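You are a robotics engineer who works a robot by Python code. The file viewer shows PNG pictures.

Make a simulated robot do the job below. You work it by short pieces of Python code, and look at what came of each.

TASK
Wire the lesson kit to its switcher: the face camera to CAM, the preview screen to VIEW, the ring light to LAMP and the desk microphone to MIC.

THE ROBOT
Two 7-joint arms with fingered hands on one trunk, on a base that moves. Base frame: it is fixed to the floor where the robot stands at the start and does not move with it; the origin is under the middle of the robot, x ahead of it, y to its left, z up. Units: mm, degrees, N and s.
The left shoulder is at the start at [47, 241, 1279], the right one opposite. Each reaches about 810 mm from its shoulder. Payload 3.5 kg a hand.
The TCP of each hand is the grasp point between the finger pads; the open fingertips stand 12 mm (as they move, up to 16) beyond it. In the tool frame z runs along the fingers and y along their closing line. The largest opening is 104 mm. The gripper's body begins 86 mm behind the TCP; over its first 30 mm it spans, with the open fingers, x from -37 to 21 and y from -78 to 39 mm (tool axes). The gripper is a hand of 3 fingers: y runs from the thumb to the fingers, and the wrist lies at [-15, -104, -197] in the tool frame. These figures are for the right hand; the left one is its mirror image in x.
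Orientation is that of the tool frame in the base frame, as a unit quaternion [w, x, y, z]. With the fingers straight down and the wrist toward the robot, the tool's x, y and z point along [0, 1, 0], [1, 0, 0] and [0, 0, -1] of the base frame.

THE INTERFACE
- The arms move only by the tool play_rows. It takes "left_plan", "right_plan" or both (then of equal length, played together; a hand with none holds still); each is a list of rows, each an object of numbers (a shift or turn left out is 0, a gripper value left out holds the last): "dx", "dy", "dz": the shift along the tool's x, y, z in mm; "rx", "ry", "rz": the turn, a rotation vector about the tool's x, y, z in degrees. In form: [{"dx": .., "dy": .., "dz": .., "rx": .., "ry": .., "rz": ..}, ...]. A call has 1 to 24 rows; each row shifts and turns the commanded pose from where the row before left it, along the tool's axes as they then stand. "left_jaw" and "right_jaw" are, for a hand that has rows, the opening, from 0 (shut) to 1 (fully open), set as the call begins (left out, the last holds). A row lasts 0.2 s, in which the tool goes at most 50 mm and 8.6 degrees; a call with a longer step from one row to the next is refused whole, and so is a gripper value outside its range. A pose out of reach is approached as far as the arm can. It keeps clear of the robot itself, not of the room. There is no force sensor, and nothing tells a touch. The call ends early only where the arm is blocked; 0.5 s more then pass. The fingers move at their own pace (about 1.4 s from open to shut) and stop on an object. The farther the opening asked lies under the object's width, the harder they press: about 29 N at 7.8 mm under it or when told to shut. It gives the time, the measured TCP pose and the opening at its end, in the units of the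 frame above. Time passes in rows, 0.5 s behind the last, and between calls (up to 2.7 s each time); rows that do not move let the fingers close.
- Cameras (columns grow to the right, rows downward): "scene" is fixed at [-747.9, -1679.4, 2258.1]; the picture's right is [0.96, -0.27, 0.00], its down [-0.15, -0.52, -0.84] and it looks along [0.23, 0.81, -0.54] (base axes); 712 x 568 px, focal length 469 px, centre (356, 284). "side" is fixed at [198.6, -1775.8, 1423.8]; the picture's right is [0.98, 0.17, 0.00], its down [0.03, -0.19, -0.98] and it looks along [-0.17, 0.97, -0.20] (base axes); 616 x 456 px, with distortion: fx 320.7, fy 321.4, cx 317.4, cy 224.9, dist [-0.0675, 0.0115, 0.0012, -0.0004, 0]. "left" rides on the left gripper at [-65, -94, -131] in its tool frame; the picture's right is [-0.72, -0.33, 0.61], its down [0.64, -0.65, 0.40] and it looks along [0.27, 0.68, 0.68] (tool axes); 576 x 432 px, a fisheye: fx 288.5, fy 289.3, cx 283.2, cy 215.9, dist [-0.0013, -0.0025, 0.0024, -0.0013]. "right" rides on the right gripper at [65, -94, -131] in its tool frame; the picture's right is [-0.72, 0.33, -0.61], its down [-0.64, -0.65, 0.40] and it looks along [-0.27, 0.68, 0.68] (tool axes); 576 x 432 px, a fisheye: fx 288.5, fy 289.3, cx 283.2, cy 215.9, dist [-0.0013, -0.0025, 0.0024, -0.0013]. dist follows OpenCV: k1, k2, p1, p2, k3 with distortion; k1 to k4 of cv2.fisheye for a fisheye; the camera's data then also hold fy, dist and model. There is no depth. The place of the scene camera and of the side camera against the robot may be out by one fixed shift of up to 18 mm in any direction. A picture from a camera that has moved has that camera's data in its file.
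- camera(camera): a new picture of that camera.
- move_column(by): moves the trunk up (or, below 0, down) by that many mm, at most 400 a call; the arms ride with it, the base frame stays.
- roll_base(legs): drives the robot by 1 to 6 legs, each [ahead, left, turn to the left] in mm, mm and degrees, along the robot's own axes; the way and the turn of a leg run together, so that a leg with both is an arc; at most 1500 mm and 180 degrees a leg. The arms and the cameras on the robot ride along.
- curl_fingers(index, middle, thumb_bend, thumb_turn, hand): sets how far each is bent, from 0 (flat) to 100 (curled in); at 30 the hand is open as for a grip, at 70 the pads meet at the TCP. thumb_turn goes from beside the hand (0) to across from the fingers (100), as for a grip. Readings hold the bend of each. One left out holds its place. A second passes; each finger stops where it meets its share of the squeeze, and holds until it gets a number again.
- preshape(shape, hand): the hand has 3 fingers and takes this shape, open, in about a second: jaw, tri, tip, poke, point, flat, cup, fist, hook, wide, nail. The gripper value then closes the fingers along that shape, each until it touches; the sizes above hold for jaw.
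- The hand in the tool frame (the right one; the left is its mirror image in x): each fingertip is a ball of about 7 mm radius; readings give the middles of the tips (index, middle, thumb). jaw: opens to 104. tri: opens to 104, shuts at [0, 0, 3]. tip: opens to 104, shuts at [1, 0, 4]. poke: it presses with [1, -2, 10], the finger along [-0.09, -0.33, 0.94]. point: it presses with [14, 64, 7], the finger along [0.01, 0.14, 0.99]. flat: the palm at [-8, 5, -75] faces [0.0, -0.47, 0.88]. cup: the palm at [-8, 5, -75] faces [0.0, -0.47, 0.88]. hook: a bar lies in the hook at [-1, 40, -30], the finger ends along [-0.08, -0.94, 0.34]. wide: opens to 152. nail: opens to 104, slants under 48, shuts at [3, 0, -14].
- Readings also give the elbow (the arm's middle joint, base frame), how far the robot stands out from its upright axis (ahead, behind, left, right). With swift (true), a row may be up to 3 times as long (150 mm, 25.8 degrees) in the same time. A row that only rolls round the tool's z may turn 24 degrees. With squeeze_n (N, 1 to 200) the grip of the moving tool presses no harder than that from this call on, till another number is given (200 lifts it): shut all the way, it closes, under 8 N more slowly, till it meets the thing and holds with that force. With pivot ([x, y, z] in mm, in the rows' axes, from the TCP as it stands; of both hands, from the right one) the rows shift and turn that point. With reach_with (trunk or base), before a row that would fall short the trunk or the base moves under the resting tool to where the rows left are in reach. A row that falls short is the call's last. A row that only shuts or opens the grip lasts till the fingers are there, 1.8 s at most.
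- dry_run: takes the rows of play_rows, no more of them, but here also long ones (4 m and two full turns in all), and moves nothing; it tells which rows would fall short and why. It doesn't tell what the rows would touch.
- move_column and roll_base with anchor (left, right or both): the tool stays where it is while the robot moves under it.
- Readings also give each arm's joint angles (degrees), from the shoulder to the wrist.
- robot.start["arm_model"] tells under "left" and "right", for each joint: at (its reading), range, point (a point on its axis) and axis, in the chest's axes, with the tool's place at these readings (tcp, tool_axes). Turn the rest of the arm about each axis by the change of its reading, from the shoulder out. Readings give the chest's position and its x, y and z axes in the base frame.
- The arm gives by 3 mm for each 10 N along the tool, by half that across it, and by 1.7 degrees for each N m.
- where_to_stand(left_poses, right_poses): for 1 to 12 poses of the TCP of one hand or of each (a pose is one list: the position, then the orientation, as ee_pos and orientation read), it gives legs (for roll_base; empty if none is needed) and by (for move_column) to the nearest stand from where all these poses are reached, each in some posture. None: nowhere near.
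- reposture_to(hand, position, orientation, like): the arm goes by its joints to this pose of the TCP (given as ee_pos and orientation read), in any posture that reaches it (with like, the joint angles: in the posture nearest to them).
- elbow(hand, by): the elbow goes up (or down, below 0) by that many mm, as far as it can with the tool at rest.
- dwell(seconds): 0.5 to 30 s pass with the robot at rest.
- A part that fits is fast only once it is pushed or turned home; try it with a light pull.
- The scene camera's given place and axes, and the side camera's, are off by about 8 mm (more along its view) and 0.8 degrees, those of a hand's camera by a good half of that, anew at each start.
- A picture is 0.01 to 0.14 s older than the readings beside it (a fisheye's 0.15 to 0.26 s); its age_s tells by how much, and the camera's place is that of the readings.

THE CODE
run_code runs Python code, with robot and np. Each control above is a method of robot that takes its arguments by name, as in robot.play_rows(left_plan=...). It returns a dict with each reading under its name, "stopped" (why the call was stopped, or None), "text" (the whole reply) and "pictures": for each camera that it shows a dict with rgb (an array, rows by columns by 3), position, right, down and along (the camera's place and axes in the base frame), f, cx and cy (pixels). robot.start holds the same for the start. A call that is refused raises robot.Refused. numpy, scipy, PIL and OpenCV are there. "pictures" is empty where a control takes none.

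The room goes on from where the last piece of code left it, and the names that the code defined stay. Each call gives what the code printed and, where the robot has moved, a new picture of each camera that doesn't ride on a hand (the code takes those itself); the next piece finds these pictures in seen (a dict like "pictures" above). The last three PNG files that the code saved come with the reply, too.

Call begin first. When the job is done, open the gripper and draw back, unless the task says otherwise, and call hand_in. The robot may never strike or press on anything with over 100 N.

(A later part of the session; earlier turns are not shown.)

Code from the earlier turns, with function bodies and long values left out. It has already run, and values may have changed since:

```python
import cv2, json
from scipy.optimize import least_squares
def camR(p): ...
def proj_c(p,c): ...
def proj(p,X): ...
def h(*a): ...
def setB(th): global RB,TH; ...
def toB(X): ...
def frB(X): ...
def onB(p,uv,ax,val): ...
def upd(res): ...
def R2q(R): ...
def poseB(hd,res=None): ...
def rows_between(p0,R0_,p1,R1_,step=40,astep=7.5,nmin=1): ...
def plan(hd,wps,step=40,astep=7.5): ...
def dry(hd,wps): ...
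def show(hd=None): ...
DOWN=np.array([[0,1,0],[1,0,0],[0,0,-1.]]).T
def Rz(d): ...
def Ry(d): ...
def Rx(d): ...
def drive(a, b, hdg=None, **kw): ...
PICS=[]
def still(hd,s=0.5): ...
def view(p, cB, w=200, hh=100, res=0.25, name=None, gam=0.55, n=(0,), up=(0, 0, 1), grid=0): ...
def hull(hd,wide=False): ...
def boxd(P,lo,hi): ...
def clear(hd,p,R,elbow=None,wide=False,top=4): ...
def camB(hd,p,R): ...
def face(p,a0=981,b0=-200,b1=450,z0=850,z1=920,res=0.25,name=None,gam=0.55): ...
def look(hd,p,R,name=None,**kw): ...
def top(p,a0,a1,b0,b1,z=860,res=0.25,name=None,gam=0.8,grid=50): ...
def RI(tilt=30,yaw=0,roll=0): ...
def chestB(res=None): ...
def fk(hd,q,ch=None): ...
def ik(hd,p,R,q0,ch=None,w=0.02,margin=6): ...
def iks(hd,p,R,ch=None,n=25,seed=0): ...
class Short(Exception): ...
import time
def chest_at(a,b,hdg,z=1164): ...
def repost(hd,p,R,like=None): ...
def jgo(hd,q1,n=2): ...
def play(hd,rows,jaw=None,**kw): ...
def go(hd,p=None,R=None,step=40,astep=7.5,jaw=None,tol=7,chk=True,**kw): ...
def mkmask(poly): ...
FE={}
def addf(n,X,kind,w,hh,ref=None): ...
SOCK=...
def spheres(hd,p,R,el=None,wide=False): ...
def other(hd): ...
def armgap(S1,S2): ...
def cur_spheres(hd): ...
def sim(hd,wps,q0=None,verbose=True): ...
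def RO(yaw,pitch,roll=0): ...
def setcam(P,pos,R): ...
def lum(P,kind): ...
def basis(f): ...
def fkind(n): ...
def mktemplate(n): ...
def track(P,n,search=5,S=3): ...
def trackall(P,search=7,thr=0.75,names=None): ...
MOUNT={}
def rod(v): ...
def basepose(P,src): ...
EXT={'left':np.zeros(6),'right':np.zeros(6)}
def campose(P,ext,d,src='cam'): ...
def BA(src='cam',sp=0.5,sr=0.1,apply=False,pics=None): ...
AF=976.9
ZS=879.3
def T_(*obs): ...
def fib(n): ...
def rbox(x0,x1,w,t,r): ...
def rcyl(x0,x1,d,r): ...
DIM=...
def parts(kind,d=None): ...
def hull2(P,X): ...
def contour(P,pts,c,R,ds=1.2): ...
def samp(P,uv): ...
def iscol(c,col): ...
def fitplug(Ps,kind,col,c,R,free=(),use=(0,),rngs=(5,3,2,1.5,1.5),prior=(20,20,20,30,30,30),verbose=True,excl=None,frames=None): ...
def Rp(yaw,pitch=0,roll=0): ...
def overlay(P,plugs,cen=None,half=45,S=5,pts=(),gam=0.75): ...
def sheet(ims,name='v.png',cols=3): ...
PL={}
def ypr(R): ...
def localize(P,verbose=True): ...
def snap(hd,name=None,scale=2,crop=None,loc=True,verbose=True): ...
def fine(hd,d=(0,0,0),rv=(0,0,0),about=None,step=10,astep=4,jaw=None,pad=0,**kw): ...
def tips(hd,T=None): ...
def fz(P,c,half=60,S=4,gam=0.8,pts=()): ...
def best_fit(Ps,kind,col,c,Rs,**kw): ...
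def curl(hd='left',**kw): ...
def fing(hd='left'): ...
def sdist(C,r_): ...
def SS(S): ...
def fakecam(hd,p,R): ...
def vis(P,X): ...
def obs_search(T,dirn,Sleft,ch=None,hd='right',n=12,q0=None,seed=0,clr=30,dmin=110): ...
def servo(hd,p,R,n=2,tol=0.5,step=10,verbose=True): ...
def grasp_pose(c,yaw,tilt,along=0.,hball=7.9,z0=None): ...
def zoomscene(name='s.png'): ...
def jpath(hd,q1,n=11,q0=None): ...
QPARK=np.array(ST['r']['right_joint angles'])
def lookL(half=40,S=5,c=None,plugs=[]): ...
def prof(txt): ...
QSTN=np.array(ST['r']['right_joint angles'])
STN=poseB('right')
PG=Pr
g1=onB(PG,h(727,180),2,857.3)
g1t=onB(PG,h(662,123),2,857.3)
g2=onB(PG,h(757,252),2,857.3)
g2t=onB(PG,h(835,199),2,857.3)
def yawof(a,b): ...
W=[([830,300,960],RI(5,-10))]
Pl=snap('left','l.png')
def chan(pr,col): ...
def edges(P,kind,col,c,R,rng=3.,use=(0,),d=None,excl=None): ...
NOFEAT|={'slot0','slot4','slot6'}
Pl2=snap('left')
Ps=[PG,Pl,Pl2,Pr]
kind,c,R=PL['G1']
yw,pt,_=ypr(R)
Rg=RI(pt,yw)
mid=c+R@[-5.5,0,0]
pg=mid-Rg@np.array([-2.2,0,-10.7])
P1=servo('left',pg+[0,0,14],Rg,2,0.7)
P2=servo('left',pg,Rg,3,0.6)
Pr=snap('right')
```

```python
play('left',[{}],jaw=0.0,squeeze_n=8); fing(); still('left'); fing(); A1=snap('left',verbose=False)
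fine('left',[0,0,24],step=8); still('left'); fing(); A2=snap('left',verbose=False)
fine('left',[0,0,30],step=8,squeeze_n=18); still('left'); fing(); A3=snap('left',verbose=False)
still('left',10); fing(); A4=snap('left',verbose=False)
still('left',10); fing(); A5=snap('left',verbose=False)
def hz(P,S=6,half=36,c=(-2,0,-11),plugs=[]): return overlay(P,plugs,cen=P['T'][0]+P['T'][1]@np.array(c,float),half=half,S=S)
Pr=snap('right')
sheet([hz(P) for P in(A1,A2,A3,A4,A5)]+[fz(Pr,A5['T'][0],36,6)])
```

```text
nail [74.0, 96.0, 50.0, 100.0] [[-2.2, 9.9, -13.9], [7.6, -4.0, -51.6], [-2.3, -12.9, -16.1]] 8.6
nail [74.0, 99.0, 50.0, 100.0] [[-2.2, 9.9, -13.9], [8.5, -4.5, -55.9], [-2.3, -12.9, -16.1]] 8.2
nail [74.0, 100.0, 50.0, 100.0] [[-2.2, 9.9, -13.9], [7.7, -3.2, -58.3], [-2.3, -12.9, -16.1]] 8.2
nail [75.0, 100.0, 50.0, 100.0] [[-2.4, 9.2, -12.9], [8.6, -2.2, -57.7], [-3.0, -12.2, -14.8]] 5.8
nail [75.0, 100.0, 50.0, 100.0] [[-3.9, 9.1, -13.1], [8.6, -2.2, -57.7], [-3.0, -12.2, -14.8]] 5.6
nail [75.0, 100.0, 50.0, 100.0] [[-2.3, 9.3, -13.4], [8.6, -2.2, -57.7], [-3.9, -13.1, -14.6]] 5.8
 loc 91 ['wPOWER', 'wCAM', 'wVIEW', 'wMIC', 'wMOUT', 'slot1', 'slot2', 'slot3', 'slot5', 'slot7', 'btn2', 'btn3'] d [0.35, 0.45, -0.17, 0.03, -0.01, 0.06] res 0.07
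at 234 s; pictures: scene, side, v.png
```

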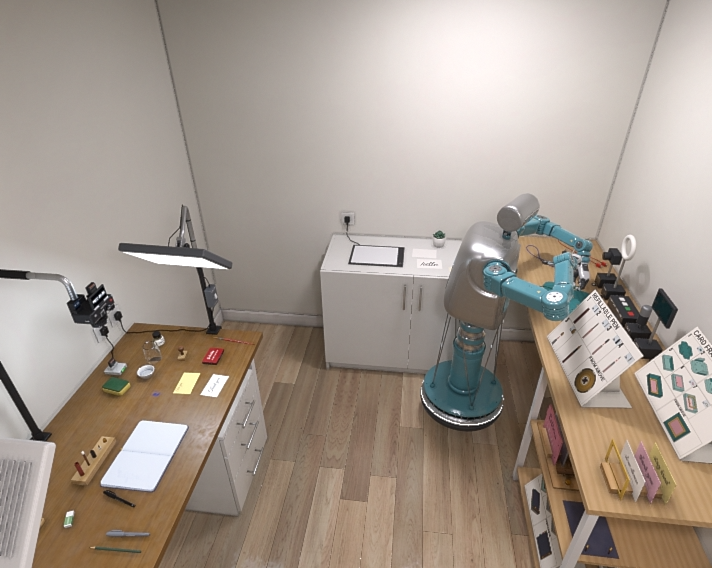

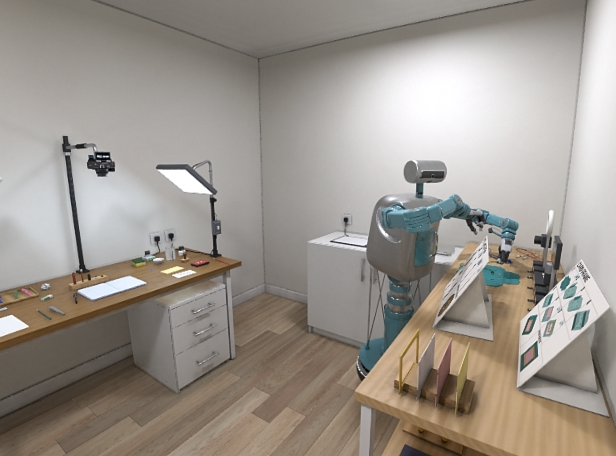

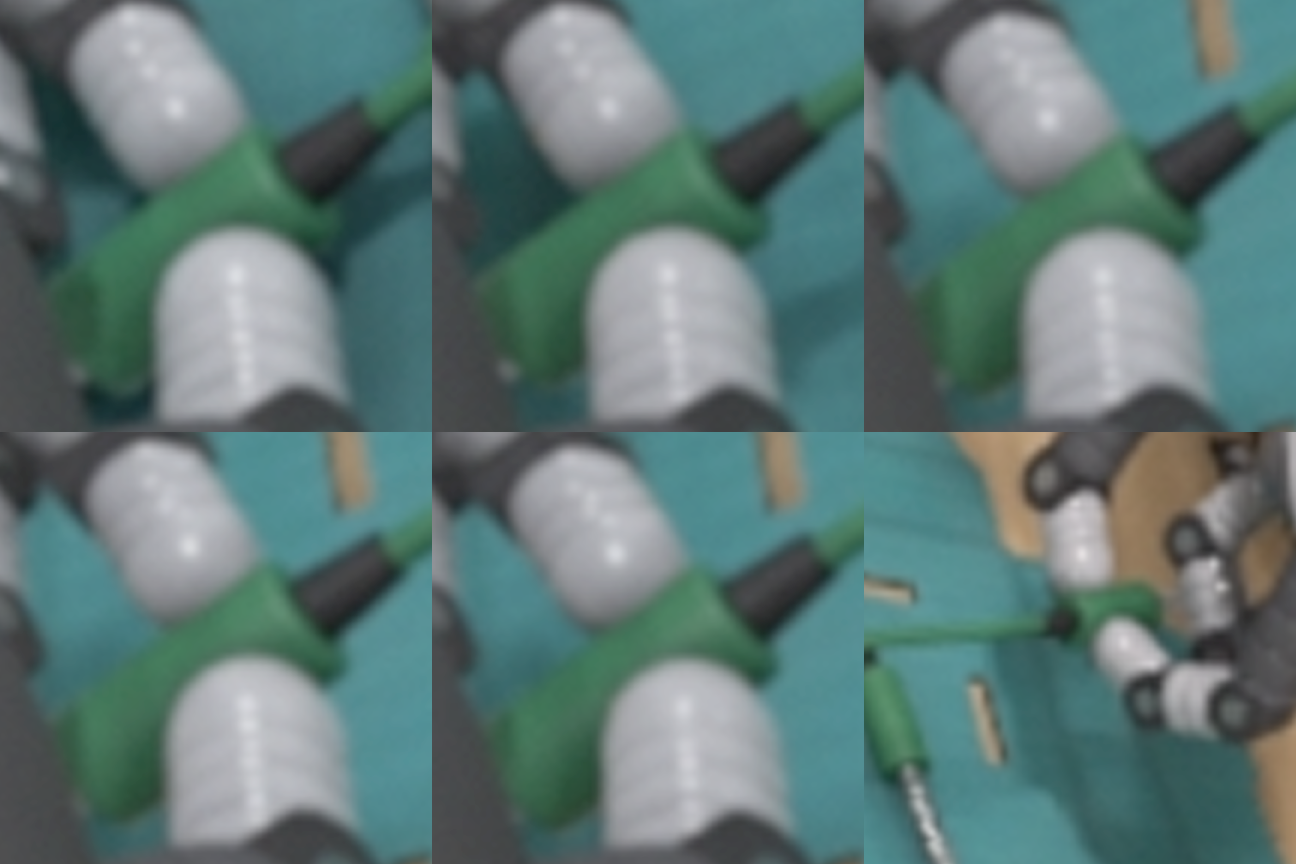

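```python
def fithand(pairs,kind,col,c,R,use=(0,1),rngs=(4,3,2,1.5,1.5),prior=(5,3,5,30,20,20),free=(),so=0.5,verbose=True,lefts=None):
    # plug pose in the left tool frame; pairs=(left pic, right pic or None)
    items=[(Pl,Pl['T'],0) for Pl,_ in pairs]+[(Pr,Pl['T'],1) for Pl,Pr in pairs if Pr is not None]
    c=np.array(c,float); R=R.copy(); d=dict(DIM[kind]); c0,R0_=c.copy(),R.copy(); pri=np.array(prior,float); nR=sum(i[2] for i in items); nL=len(items)-nR; off=np.zeros((len(items),3))
    if kind!='hdmi': pri[3]=0.01
    for rng in rngs:
        E=[edges(P,kind,col,T[0]+o_+T[1]@c,T[1]@R,rng,use if isr else (0,),d) for (P,T,isr),o_ in zip(items,off)]; PS=parts(kind,d); nf=len(free)
        def f(x):
            dd=dict(d)
            for k,v in zip(free,x[6:6+nf]): dd[k]=d[k]+v
            ps=parts(kind,dd) if free else PS; cc=c+x[:3]; RR=R@rod(x[3:6]); oo=off.copy(); oo[nL:]+=x[6+nf:].reshape(-1,3); r_=[]
            for (P,T,isr),e,o_ in zip(items,E,oo):
                if not e: continue
                X=np.array([ps[k][i]*(1-t)+ps[k][j]*t for k,i,j,t,n,u in e]); uv=proj(P,frB(T[0]+o_+(cc+X@RR.T)@T[1].T))
                r_.append(((uv-np.array([q[5] for q in e]))*np.array([q[4] for q in e])).sum(1)/(0.6 if isr else 0.5*np.sqrt(nL)))
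            r_+=[(cc-c0)/pri[:3],np.degrees(cv2.Rodrigues(R0_.T@RR)[0].ravel())/pri[3:],x[6:6+nf]/3,(oo[nL:]/so).ravel()]
            return np.concatenate(r_)
        s=least_squares(f,np.zeros(6+nf+3*nR),loss='soft_l1',f_scale=1.0 if rng>2 else 0.6,max_nfev=15)
        c=c+s.x[:3]; R=R@rod(s.x[3:6]); off[nL:]+=s.x[6+nf:].reshape(-1,3)
        for k,v in zip(free,s.x[6:6+nf]): d[k]+=v
    if verbose:
        tip=c+R@[d['L']/2+d['PL'],0,0]
        print('inhand c',c.round(2).tolist(),'u',R[:,0].round(3).tolist(),'w',R[:,1].round(3).tolist(),'tip',tip.round(2).tolist(),'n',[len(e) for e in E],{k:round(d[k],2) for k in free}); print('  offs',off[nL:].round(2).tolist())
    ims=[overlay(P,[(kind,T[0]+o_+T[1]@c,T[1]@R)],cen=T[0]+T[1]@(c+R@[d['PL']/2*isr,0,0]),half=(40 if not isr else 80 if kind=='jack' else 57),S=(5 if not isr else 2.5 if kind=='jack' else 3.5)) for (P,T,isr),o_ in list(zip(items,off))[nL-1:]]
    return c,R,ims
def overlay(P,plugs,cen=None,half=45,S=5,pts=(),gam=0.75):
    cen=proj(P,frB(plugs[0][1] if cen is None else cen)); x0,y0=cen-half
    g=np.arange(int(2*half*S))/S; GX,GY=np.meshgrid(g+x0,g+y0)
    im=cv2.remap(np.asarray(P['rgb']),GX.astype(np.float32),GY.astype(np.float32),cv2.INTER_CUBIC); im=(255*(im/255.)**gam).astype(np.uint8)
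    for kind,c,R in plugs:
        for p_ in parts(kind)[:2]:
            idx,uv=hull2(P,c+p_@R.T); cv2.polylines(im,[np.round((uv[idx]-[x0,y0])*S*16).astype(np.int32)],True,(255,255,0),1,cv2.LINE_AA,4)
    for X in pts:
        u=(proj(P,frB(X))-[x0,y0])*S; cv2.drawMarker(im,(int(round(u[0])),int(round(u[1]))),(255,0,255),0,9,1)
    return im
RT0=np.diag([1.,-1,-1])   # plug axes in tool for a plug along tool x
Pst=fakecam('right',*STN); print(toB(Pst['position']))
Sst=spheres('right',*STN,np.array([648,-51,1175.]))
def Rr(tilt,yaw,roll): return Rz(yaw)@Ry(-tilt)@Rx(roll)@Rz(-90)@DOWN
MP=[([825,410,1060],Rr(0,0,0)),([825,420,1065],Rr(10,-50,0)),([830,400,1050],Rr(20,-10,-35)),([830,410,1045],Rr(0,-25,15))]
for p_,R_ in MP:
    print(p_,'D',round(np.linalg.norm(toB(Pst['position'])-p_)),'vis',[round(vis(Pst,np.array(p_)+R_@[x,0,-11])) for x in(-12,48)],'gap',round(armgap(spheres('left',p_,R_),Sst)),clear('left',p_,R_,top=1),'viewdir tool',((toB(Pst['position'])-p_)@R_).round())
go('left',[830,480,1000],RI(0,0),step=20); sim('left',MP)
```

```text
[ 813.6  289.4 1135.6]
[825, 410, 1060] D 143 vis [98, 36] gap 58 [('camhead', (133, 8))] viewdir tool [-11. 121. -76.]
[825, 420, 1065] D 149 vis [76, 43] gap 63 [('camhead', (118, 9))] viewdir tool [104.  93. -53.]
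[830, 400, 1050] D 141 vis [118, 36] gap 61 [('camhead', (123, 9))] viewdir tool [ 32. 137.  -1.]
[830, 410, 1045] D 152 vis [112, 79] gap 47 [('camhead', (122, 9))] viewdir tool [  36.   89. -118.]
[ 825.  410. 1060.] err 0.0 q [ 88.  76. -56. 102. -60.  87. 134.] el [ 623.  656. 1152.] worst [('camhead', (123, 8)), ('ring', (165, 8))] end [('camhead', (133, 8)), ('ring', (156, 3))] armgap 254
[ 825.  420. 1065.] err 0.0 q [ 89.  65. -54.  89. -54. 111.  88.] el [ 668.  621. 1144.] worst [('camhead', (118, 9)), ('ring', (131, 3))] end [('camhead', (118, 9)), ('ring', (131, 3))] armgap 255
[ 830.  400. 1050.] err 0.0 q [ 67.  87. -57.  96. -20.  72.  76.] el [ 576.  680. 1146.] worst [('camhead', (116, 9)), ('ring', (142, 3))] end [('camhead', (123, 9)), ('plant', (154, 'fore'))] armgap 273
[ 830.  410. 1045.] err 0.0 q [ 93.  65. -61.  99. -68. 104. 119.] el [ 671.  618. 1152.] worst [('camhead', (122, 9)), ('plant', (164, 'fore'))] end [('camhead', (122, 9)), ('ring', (123, 2))] armgap 243
at 237 s; pictures: scene, side
```

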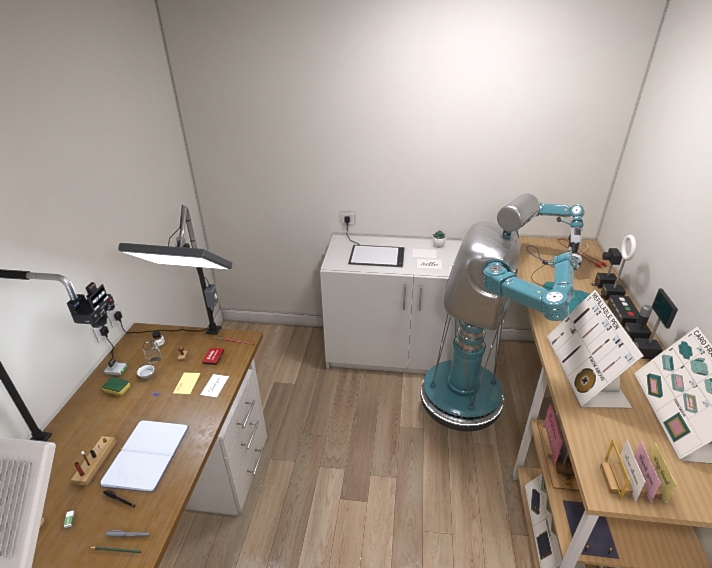

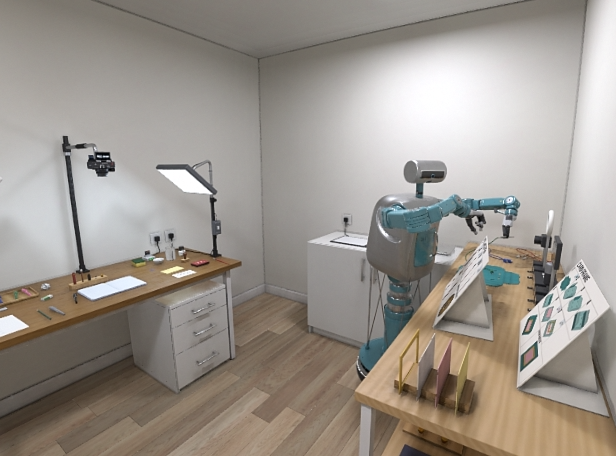

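```python
def measure(MP):
    pairs=[]
    for w in MP:
        go('left',*w,step=25,astep=7); pairs.append(lookL())
    return pairs
jgo('right',QSTN,3); show('right')
pairs=measure(MP); fing()
c,R,ims=fithand(pairs,'jack','green',[3.3,-1.5,-10.7],RT0)
sheet(ims)
```

```text
[107.  24. -85. 115.  82. -46.  76.] [107.1, 24.5, -85.1, 114.6, 82.0, -45.8, 75.8]
[106.   6. -91.  96.  93. -47. 111.] [104.7, 6.5, -90.3, 96.1, 93.2, -47.6, 110.3]
[104. -12. -96.  78. 105. -48. 145.] [102.0, -11.2, -92.9, 78.5, 100.9, -51.4, 146.5]
right B [758.4 371.6 999.2] x [0.956, 0.21, 0.203] y [0.255, -0.261, -0.931] z [-0.142, 0.942, -0.303] w 14.1 J [102.0, -11.2, -92.9, 78.5, 100.9, -51.4, 146.5] elbow [ 651.   -52.7 1165. ]
t 240.4 baseB [326.  185.9] hdg -13.7 chest [ 385.2  170.7 1158.2] tilt 9.7 [-252.0, 502.0]
nail [75.0, 100.0, 50.0, 100.0] [[-4.2, 9.1, -11.9], [8.6, -2.2, -57.7], [-3.0, -13.0, -13.5]] 5.8
inhand c [2.81, -3.08, -11.02] u [0.984, -0.009, -0.177] w [-0.009, -1.0, 0.001] tip [46.36, -3.49, -18.88] n [42, 46, 40, 31, 70, 97, 121, 93] {}
  offs [[1.29, -0.22, 0.58], [-0.64, 0.56, 0.08], [-1.95, 1.31, 0.2], [0.26, 0.15, -0.31]]
at 250 s; pictures: scene, side, v.png
```

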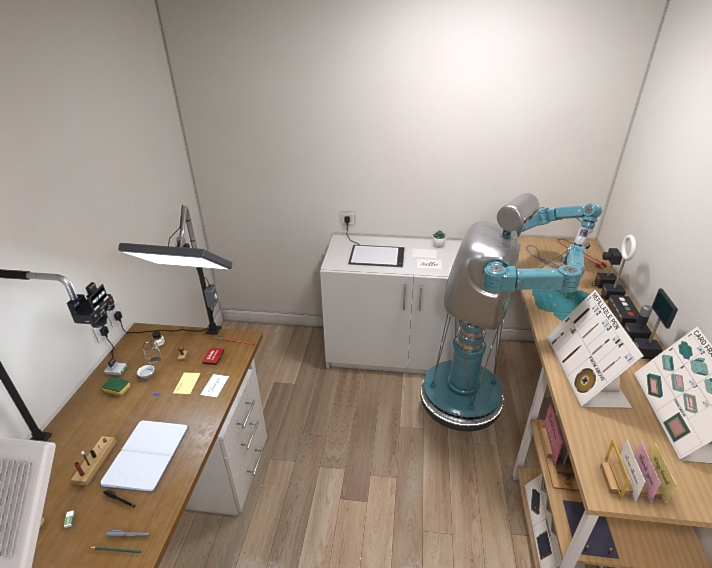

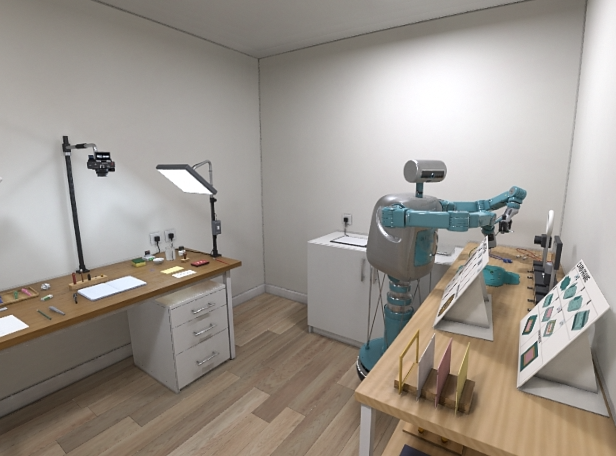

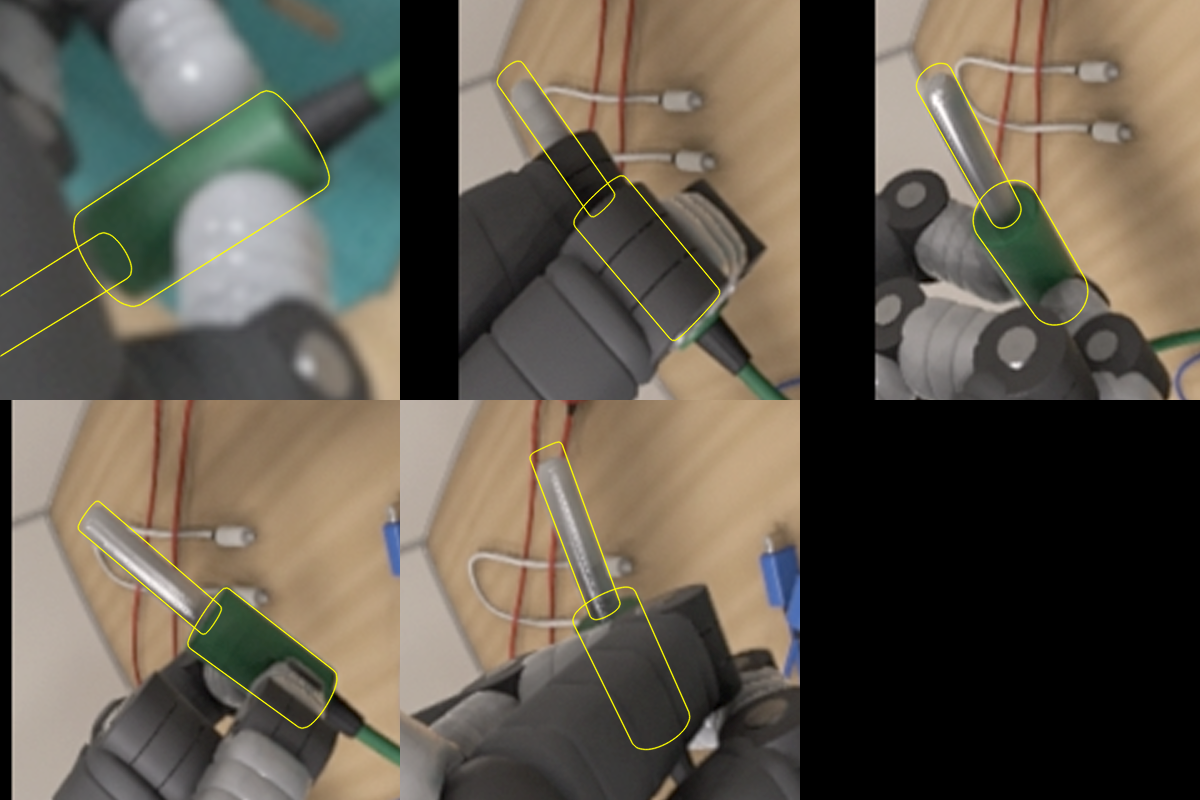

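```python
BAD={74}
def BA2(sp=0.35,sr=0.05,apply=True):
    pics=[]; keys=set()
    for P in PICS:
        k=(P['hand'],tuple(np.round(P['raw'][0],1)))
        if P['id'] in BAD or not P.get('obs') or k in keys: continue
        keys.add(k); pics.append(P)
    names=list(FE); ni={n:i for i,n in enumerate(names)}; X0=np.array([FE[n]['X'] for n in names])
    fi=[i for i,n in enumerate(names) if FE[n]['kind']=='face']; si=[i for i,n in enumerate(names) if n in SOCK]; sl=[i for i,n in enumerate(names) if n.startswith('slot')]; bi=[i for i,n in enumerate(names) if n.startswith('btn')]
    nF=len(names); nP=len(pics); BP=[basepose(P,'avg') for P in pics]; IDX=[[ni[n] for n in P['obs']] for P in pics]; UV=[np.array([v[0] for v in P['obs'].values()]) for P in pics]
    def sig(P,n):
        f=FE[n]; d=f['X']-toB(P['position']); cs=abs(d[0] if f['kind']=='face' else d[2])/np.linalg.norm(d)
        return (0.7 if n.startswith('slot') else 0.25 if n.startswith('btn') else 0.15)*(1 if cs>0.5 else 2)
    SG=[np.array([sig(P,n) for n in P['obs']])[:,None] for P in pics]
    def un(x): return {'left':x[:6],'right':x[6:12]},x[12:12+3*nF].reshape(-1,3),x[12+3*nF:12+3*nF+6*nP].reshape(-1,6),x[-5:]
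    def f(x):
        ex,X,D,pl=un(x); r_=[]; XW=frB(X); Re={k:rod(v[3:]) for k,v in ex.items()}
        for P,(pos,R),d,ix,uv,sg in zip(pics,BP,D,IDX,UV,SG):
            pos=pos+R@ex[P['hand']][:3]+d[:3]; R=rod(d[3:])@R@Re[P['hand']]
            r_.append(((proj_c(P,(XW[ix]-pos)@R)-uv)/sg).ravel()); r_.append(np.r_[d[:3]/sp,d[3:]/sr])
        r_+=[x[:12]/np.tile([5,5,5,.7,.7,.7],2),((X-X0)/10).ravel(),(X[fi,0]-pl[0]-pl[1]*(X[fi,1]-150))/0.1,(X[si,2]-pl[2])/0.1,(X[sl,2]-pl[3])/0.1,(X[bi,2]-pl[4])/0.1]
        return np.concatenate(r_)
    x=np.r_[EXT['left'],EXT['right'],X0.ravel(),np.concatenate([P['d'] for P in pics]),AF,0,ZS,849.7,910.4]
    rowsP=np.cumsum([0]+[2*len(ix)+6 for ix in IDX]); g0=12+3*nF
    for it in range(6):
        r0=f(x); J=np.zeros((len(r0),len(x)))
        for j in list(range(g0))+list(range(len(x)-5,len(x))):
            xx=x.copy(); xx[j]+=1e-4; J[:,j]=(f(xx)-r0)/1e-4
        for k in range(6):
            xx=x.copy(); xx[g0+k:g0+6*nP:6]+=1e-4; dr=(f(xx)-r0)/1e-4
            for i in range(nP): J[rowsP[i]:rowsP[i+1],g0+6*i+k]=dr[rowsP[i]:rowsP[i+1]]
        w=1/(1+(r0/2.5)**2); H=J.T@(J*w[:,None]); x=x-np.linalg.solve(H,J.T@(w*r0))
    ex,X,D,pl=un(x); sd=np.sqrt(np.diag(np.linalg.inv(H)))
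    print('pics',nP,'med',np.median(abs(f(x))).round(2),'pose dev',D.std(0).round(3).tolist()); print(' ext',{k:v.round(2).tolist() for k,v in ex.items()},'sd',sd[:12].round(2).tolist(),'plane',pl.round(4).tolist())
    if apply:
        for k in EXT: EXT[k]=ex[k].copy()
        for n,Xn in zip(names,X): FE[n]['X']=Xn.copy()
        dd={(P['hand'],tuple(np.round(P['raw'][0],1))):d for P,d in zip(pics,D)}
        for P in PICS:
            P['d']=dd.get((P['hand'],tuple(np.round(P['raw'][0],1))),np.zeros(6)); setcam(P,*campose(P,EXT[P['hand']],P['d'],'avg')); setT(P)
    return pics,D
def setT(P):
    ex=EXT[P['hand']]; m=MOUNT[P['hand']]; Rc=camR(P)@rod(ex[3:]).T; pos=P['position']-Rc@ex[:3]; Rt=Rc@m[1].T
    P['T']=(toB(pos-Rt@m[0]),RB.T@Rt)
t0=time.time(); pics,D=BA2(); print(time.time()-t0)
print({n:FE[n]['X'].round(2).tolist() for n in SOCK})
for P,d in zip(pics,D):
    if np.linalg.norm(d[:3])>0.9 or P['id']>91: print(P['id'],P['hand'],list(P['obs']),d.round(2).tolist())
c,R,ims=fithand(pairs,'jack','green',c,R,free=('PL',))
for P in [A1,A2,A3,A4,A5]+[p[0] for p in pairs]:
    fithand([(P,None)],'jack','green',c,R,prior=(3,0.2,3,1,20,0.3),rngs=(4,2,1.5))
```

```text
pics 60 med 0.21 pose dev [0.215, 0.141, 0.182, 0.027, 0.019, 0.028]
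 ext {'left': [-0.17, -3.46, -5.99, -0.09, 0.1, 0.03], 'right': [-0.61, 2.56, 4.78, -0.04, 0.25, 0.16]} sd [0.21, 0.25, 0.16, 0.03, 0.03, 0.02, 0.34, 0.39, 0.3, 0.05, 0.04, 0.03] plane [976.4982, 0.0025, 879.7971, 850.3805, 910.8425]
5.600318431854248
{'OUT': [977.04, 418.19, 879.8], 'POWER': [976.84, 308.42, 879.81], 'LAMP': [976.6, 209.45, 879.79], 'CAM': [976.5, 165.43, 879.8], 'VIEW': [976.38, 121.44, 879.79], 'MIC': [976.32, 77.45, 879.82], 'MOUT': [976.06, -21.45, 879.76], 'VIDEO': [975.81, -131.2, 879.8]}
92 left ['wOUT', 'slot1', 'slot2', 'slot7'] [0.36, -0.17, 0.1, -0.02, -0.06, 0.01]
93 right ['wOUT', 'slot1', 'slot2'] [-0.05, -0.06, -0.11, -0.01, 0.01, 0.0]
94 left ['wPOWER', 'wLAMP', 'slot2', 'btn0', 'btn1', 'btn2', 'btn3'] [-0.12, -0.1, -0.0, -0.01, 0.01, -0.02]
96 left ['wPOWER', 'wLAMP', 'wVIEW', 'wMIC', 'slot1', 'slot7', 'btn0', 'btn1', 'btn2', 'btn3'] [-0.39, 0.07, -0.44, 0.08, 0.02, -0.04]
97 right ['wOUT', 'slot1', 'slot2'] [0.03, 0.15, -0.08, 0.01, 0.0, 0.03]
98 left ['wOUT'] [0.0, -0.04, 0.02, -0.01, -0.0, -0.0]
99 right ['wOUT', 'slot1', 'slot2'] [-0.01, -0.02, -0.09, -0.01, 0.01, 0.01]
inhand c [2.88, -2.42, -11.17] u [0.984, -0.009, -0.178] w [-0.009, -1.0, 0.001] tip [46.3, -2.83, -19.01] n [35, 41, 39, 32, 71, 101, 123, 96] {'PL': np.float64(29.88)}
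  offs [[1.27, -0.11, 0.5], [-0.35, 0.27, -0.06], [-1.41, 1.7, -0.44], [0.22, 0.39, -0.17]]
inhand c [2.55, -2.45, -12.75] u [0.998, -0.01, -0.056] w [-0.01, -1.0, 0.001] tip [46.72, -2.89, -15.23] n [41] {}
  offs []
inhand c [2.13, -2.45, -13.0] u [0.996, -0.009, -0.093] w [-0.009, -1.0, 0.001] tip [46.19, -2.85, -17.12] n [47] {}
  offs []
inhand c [2.82, -2.41, -11.47] u [0.998, -0.009, -0.058] w [-0.009, -1.0, 0.001] tip [46.99, -2.81, -14.05] n [47] {}
  offs []
inhand c [2.11, -2.4, -11.42] u [0.996, -0.009, -0.086] w [-0.009, -1.0, 0.001] tip [46.2, -2.78, -15.24] n [52] {}
  offs []
inhand c [2.6, -2.4, -10.73] u [0.999, -0.008, -0.044] w [-0.008, -1.0, 0.001] tip [46.81, -2.76, -12.68] n [60] {}
  offs []
inhand c [2.74, -2.38, -11.17] u [0.993, -0.009, -0.119] w [-0.009, -1.0, 0.001] tip [46.67, -2.78, -16.44] n [41] {}
  offs []
inhand c [3.35, -2.38, -10.89] u [0.993, -0.009, -0.122] w [-0.009, -1.0, 0.001] tip [47.27, -2.78, -16.27] n [47] {}
  offs []
inhand c [3.32, -1.8, -10.42] u [0.989, -0.008, -0.15] w [-0.008, -1.0, 0.001] tip [47.07, -2.16, -17.05] n [44] {}
  offs []
inhand c [2.33, -2.22, -11.23] u [0.983, -0.008, -0.185] w [-0.008, -1.0, 0.001] tip [45.82, -2.58, -19.4] n [38] {}
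  offs []
at 250 s; pictures: none, as the robot has not moved
```

```python
AF=976.5; ZS=879.8; ZT=850.0
def SK(n): return FE[n]['X'].copy()
HC,HR=c.copy(),R.copy()
def tool_for(sock,gap,hc,hR,kind,roll=0.,yaw=0.,pitch=0.,off=(0,0)):
    # tool pose that puts the plug tip `gap` mm before the socket, plug along +a
    Rw=Rp(yaw-0.14,pitch,roll); Rt=Rw@hR.T; tip=hc+hR@[DIM[kind]['L']/2+DIM[kind]['PL'],0,0]
    return SK(sock)+[-gap,off[0],off[1]]-Rt@tip,Rt
pt_,Rt_=tool_for('MIC',5,HC,HR,'jack'); print(pt_,Rt_.round(2).tolist())
pe,_=tool_for('MIC',-23,HC,HR,'jack')
q=sim('left',[([860,400,980],RI(0,0)),([870,200,920],Rt_),(pt_,Rt_),(pe,Rt_)]); el=fk('left',q)[2][3]
for dirn in([-0.6,-0.6,0.5],[-0.9,-0.3,0.3],[-0.3,-0.6,0.7]):
    o=obs_search(SK('MIC')-[5,0,0],dirn,spheres('left',pt_,Rt_,el)+spheres('left',pe,Rt_,el),n=10,clr=40)
```

```text
[922.2  75.2 869.3] [[0.98, -0.01, -0.18], [-0.01, -1.0, 0.0], [-0.18, 0.0, -0.98]]
[860. 400. 980.] err 0.0 q [ 76.  72. -57.  97. -66.  79. 126.] el [ 638.  644. 1126.] worst [('camhead', (77, 4)), ('ring', (120, 4))] end [('camhead', (77, 4)), ('ring', (120, 4))] armgap 51
[870. 200. 920.] err 0.0 q [ 79.  40. -67.  83. -77.  74. 144.] el [ 733.  510. 1082.] worst [('ring', (39, 2)), ('rstalk', (47, 2))] end [('ring', (39, 2)), ('rstalk', (47, 2))] armgap 10
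[922.2  75.2 869.3] err 0.0 q [ 83.   9. -69.  39. -79.  72. 129.] el [ 750.  347. 1081.] worst [('ring', (9, 2)), ('sw', (42, 8))] end [('sw', (19, 8)), ('table', (26, 11))] armgap -42
[950.2  75.2 869.3] err 5.4 q [ 88.  -3. -68.  11. -76.  75. 113.] el [ 738.  286. 1107.] worst [('sw', (-3, 8)), ('ring', (16, 'fore'))] end [('sw', (-3, 8)), ('ring', (16, 'fore'))] armgap -66
380 q [ 86.  28. -91. 123. -25. -74.   7.] tcp [ 874.   25. 1109.] z [0.87, -0.48, 0.11] el [ 583. -244. 1091.] clr 38 gap 85 v [-239.  -66.  139.] D 285 vis 34
397 q [109.  23. -94.  83.  53. -79.  44.] tcp [ 931. -117. 1033.] z [0.06, -0.43, -0.9] el [ 600. -225. 1203.] clr 38 gap 143 v [-137.  -83.  234.] D 284 vis 32
434 q [ 68.  22. -67. 122. -21. -78.  -0.] tcp [ 881.   -7. 1107.] z [0.78, -0.6, -0.16] el [ 571. -215. 1017.] clr 37 gap 111 v [-240.  -52.  157.] D 292 vis 32
127 q [ 20. -10. -29. 114. -14. -19. -75.] tcp [ 885.   40. 1073.] z [0.87, -0.45, 0.19] el [438. -25. 872.] clr 37 gap 65 v [-214.  -52.   84.] D 235 vis 33
225 q [  87.   27. -102.  125.  -38.  -71.   14.] tcp [ 847.   62. 1089.] z [0.92, -0.34, 0.21] el [ 584. -243. 1091.] clr 38 gap 68 v [-252.  -54.  107.] D 280 vis 35
226 q [  86.   27. -101.  125.  -25.  -47.  -15.] tcp [ 827.  137. 1045.] z [0.97, 0.07, 0.24] el [ 583. -244. 1088.] clr 38 gap 38 v [-252.  -57.  108.] D 280 vis 34
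266 q [ 111.   15. -101.   64.  140.  -81.  163.] tcp [ 854.   80. 1031.] z [0.26, 0.84, -0.48] el [ 618. -190. 1211.] clr 38 gap 61 v [ -44. -120.  242.] D 274 vis 84
335 q [105.  26. -87.  78.  58. -79.  37.] tcp [ 927. -143. 1024.] z [-0.03, -0.3, -0.95] el [ 593. -240. 1186.] clr 38 gap 170 v [-130. -117.  247.] D 303 vis 31
426 q [ 106.   31.  -89.   99.  -13. -102.   49.] tcp [ 904. -217. 1239.] z [0.36, -0.9, -0.23] el [ 579. -258. 1188.] clr 37 gap 207 v [-120. -155.  280.] D 342 vis 36
at 250 s; pictures: none, as the robot has not moved
```

```python
go('left',[850,480,1000],RI(0,0),step=20)
jgo('right',QPARK,3)
W=[([860,330,930],RI(0,0)),([870,110,900],RI(-3,0)),([875,60,885],RI(-3,0))]
sim('left',W); print(dry('left',W)[:200])
```

```text
[104.   7. -89.  96.  90. -49. 111.] [104.1, 6.9, -89.3, 96.3, 91.2, -48.3, 110.7]
[106.  25. -84. 115.  80. -46.  76.] [107.1, 24.8, -84.8, 114.8, 80.5, -46.2, 76.4]
[108.  42. -80. 133.  69. -44.  42.] [108.3, 42.7, -80.0, 132.9, 69.5, -43.9, 41.3]
[860. 330. 930.] err 0.0 q [ 76.  65. -64. 101. -73.  69. 133.] el [ 666.  619. 1105.] worst [('camhead', (59, 3)), ('table', (87, 11))] end [('camhead', (59, 3)), ('table', (87, 11))] armgap 235
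[870. 110. 900.] err 0.0 q [ 81.  29. -73.  83. -88.  64. 152.] el [ 751.  453. 1077.] worst [('table', (57, 11)), ('ring', (69, 2))] end [('table', (57, 11)), ('ring', (69, 2))] armgap 114
[875.  60. 885.] err 0.0 q [ 82.  19. -74.  72. -89.  62. 151.] el [ 754.  403. 1072.] worst [('table', (42, 11)), ('sw', (76, 8))] end [('table', (42, 11)), ('sw', (76, 8))] armgap 100
every row is in reach
left fingertips at the last pose, as now bent (base frame): [[819.0, -296.0, 899.0], [837.0, -291.0, 943.0], [829.0, -276.0, 900.0]]
at 256 s; pictures: scene, side
```

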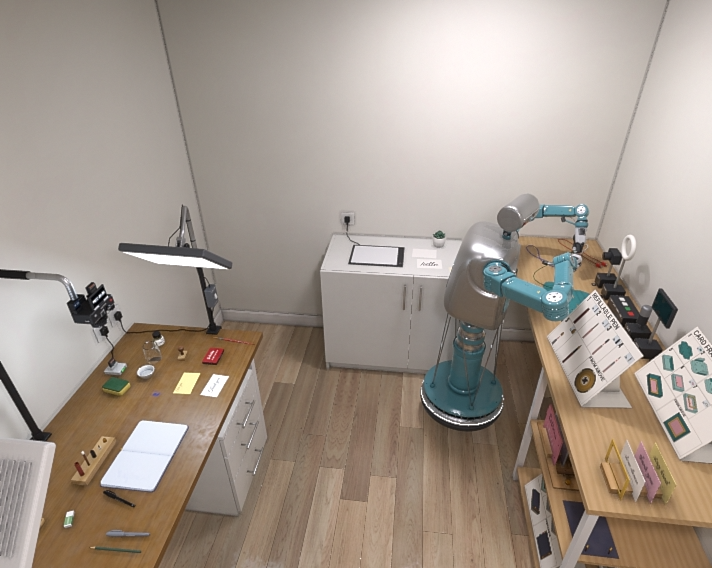

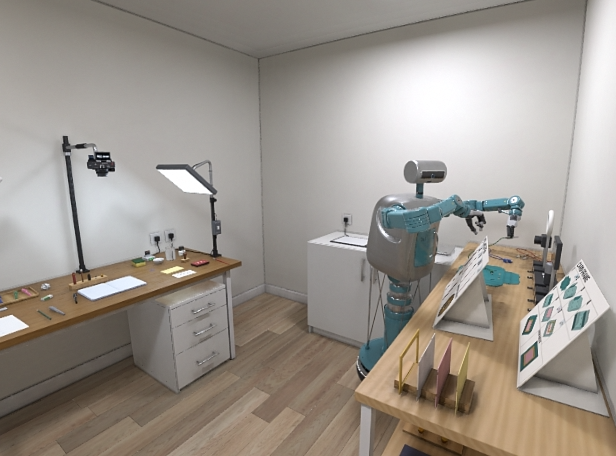

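```python
go('left',[860,330,940],RI(0,0),step=20)
go('left',[880,110,900],RI(0,0),step=20)
go('left',[892,75,862],RI(0,0),step=15); still('left')
P1=servo('left',[892,75,852],RI(0,0),1,0.7); fithand([(P1,None)],'jack','green',HC,HR,prior=(3,0.2,3,1,20,0.3),rngs=(4,2,1.5))
P2=servo('left',[892,75,846],RI(0,0),1,0.7); fing()
play('left',[{}],jaw=0.24); still('left'); fing(); P3=snap('left'); 
fine('left',[0,0,14],step=7); still('left'); P4=snap('left','l.png'); Pr=snap('right','r.png')
sheet([hz(P) for P in(P1,P2,P3,P4)],cols=2)
```

```text
servo err [0.99, 0.86, -11.1] [-0.07, 0.14, -0.37] 3
  servo err [0.69, 0.71, -0.02] [0.04, -0.12, 0.13] 3
inhand c [2.13, -2.28, -11.01] u [0.988, -0.009, -0.155] w [-0.009, -1.0, 0.001] tip [45.85, -2.67, -17.86] n [43] {}
  offs []
  servo err [0.69, 0.71, -6.02] [0.04, -0.12, 0.13] 3
  servo err [-0.89, 0.24, -1.25] [0.09, -0.08, 0.15] 3
nail [75.0, 100.0, 50.0, 100.0] [[-4.0, 9.6, -12.7], [8.6, -2.2, -57.7], [-2.7, -12.7, -15.7]] 5.8
nail [71.0, 93.0, 50.0, 100.0] [[-1.0, 20.3, -13.7], [9.0, -3.7, -47.3], [-1.9, -21.3, -15.1]] 25.8
 loc 104 ['wVIEW', 'VIEW'] d [0.46, 0.3, 0.2, 0.0, -0.02, 0.02] res 0.02
 loc 105 ['wVIEW', 'VIEW', 'MIC'] d [0.19, -0.05, -0.13, 0.01, -0.01, 0.01] res 0.04
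 loc 106 ['wOUT', 'wPOWER', 'slot1', 'slot2', 'slot3', 'slot5', 'slot7'] d [-0.21, -0.01, -0.34, -0.01, 0.06, -0.03] res 0.16
at 268 s; pictures: scene, side, l.png, r.png, v.png
```

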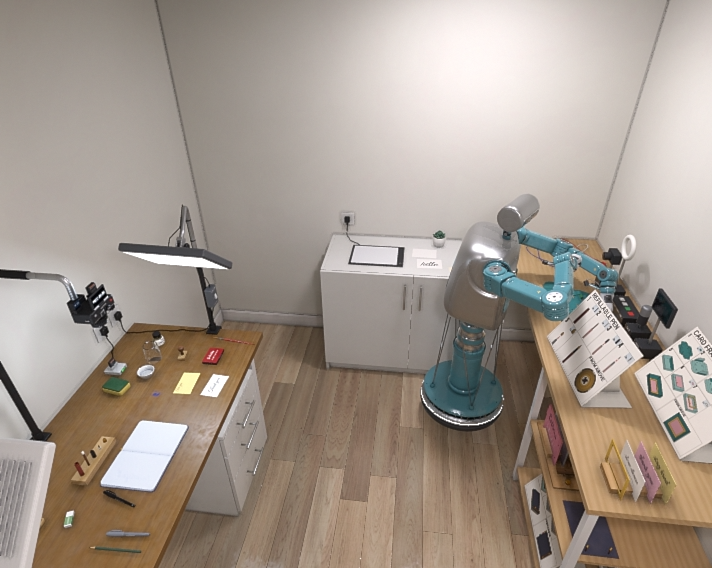

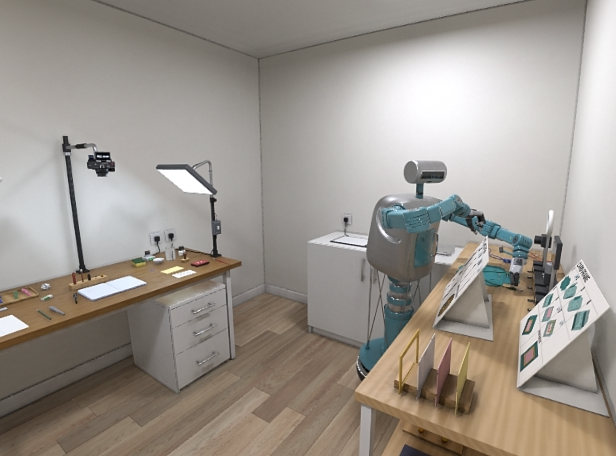

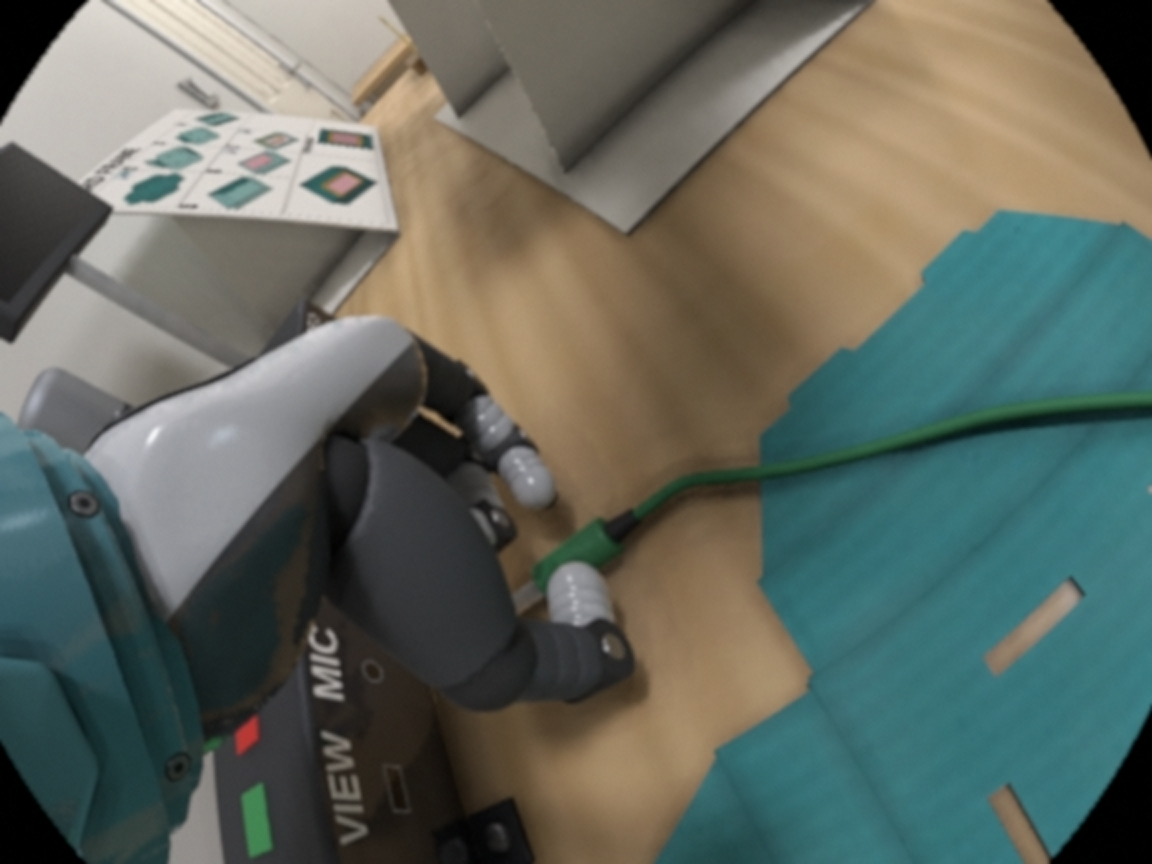

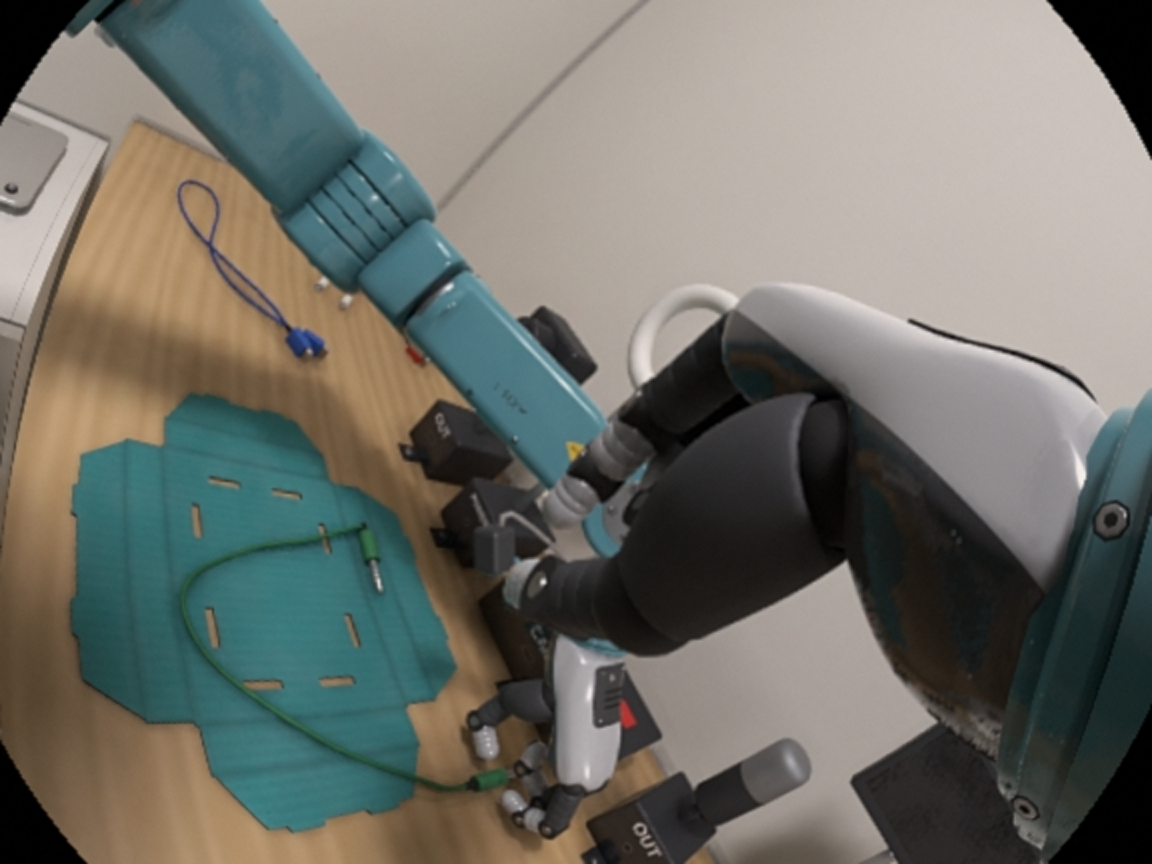

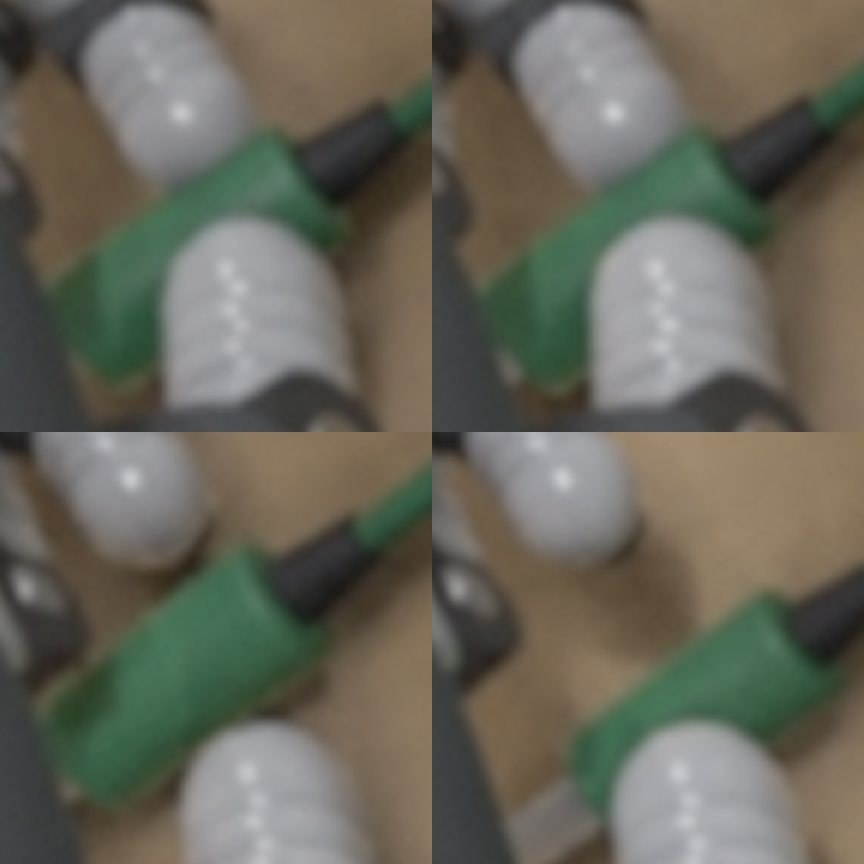

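```python
NOFEAT={'slot0','slot2','slot3','slot1'}
go('left',[885,85,900],RI(12,0)); still('left'); Pa=snap('left')
go('left',[890,70,885],RI(25,0)); still('left'); Pb=snap('left'); Pr=snap('right')
c,R,_=fitplug([P4,Pa,Pb,Pr],'jack','green',[895,77,856.7],Rp(0),use=(0,1)); PL['G1']=('jack',c,R); show('left')
sheet([overlay(P,[PL['G1']],half=50,S=4) for P in (P4,Pa,Pb,Pr)],cols=2)
```

```text
loc 107 ['wVIEW', 'VIEW', 'btn2', 'btn3'] d [0.33, 0.39, -0.22, 0.02, 0.0, 0.03] res 0.06
 loc 108 ['wVIEW', 'VIEW'] d [0.43, 0.29, 0.38, -0.0, -0.03, 0.03] res 0.01
 loc 109 ['wOUT', 'wPOWER', 'slot4', 'slot5', 'slot6', 'slot7', 'btn3'] d [-0.19, 0.01, -0.28, -0.01, 0.06, -0.02] res 0.15
jack green c [895.4, 74.77, 855.83] ypr [-0.7, 0.8, 0.0] n [79, 65, 52, 35] rms px 0.22 sd [0.15, 0.12, 0.18, 0.01, 0.48, 0.31] {}
left B [889.9  70.3 883.5] x [0.905, -0.002, 0.425] y [-0.002, -1.0, 0.0] z [0.425, -0.001, -0.905] w 25.8 J [80.3, 27.5, -79.9, 96.2, -124.4, 52.0, 167.7] elbow [ 745.5  445.9 1065.1]
t 270.7 baseB [326.  185.9] hdg -13.7 chest [ 384.8  171.2 1156. ] tilt 9.8 [-252.0, 502.0]
at 271 s; pictures: scene, side, v.png
```

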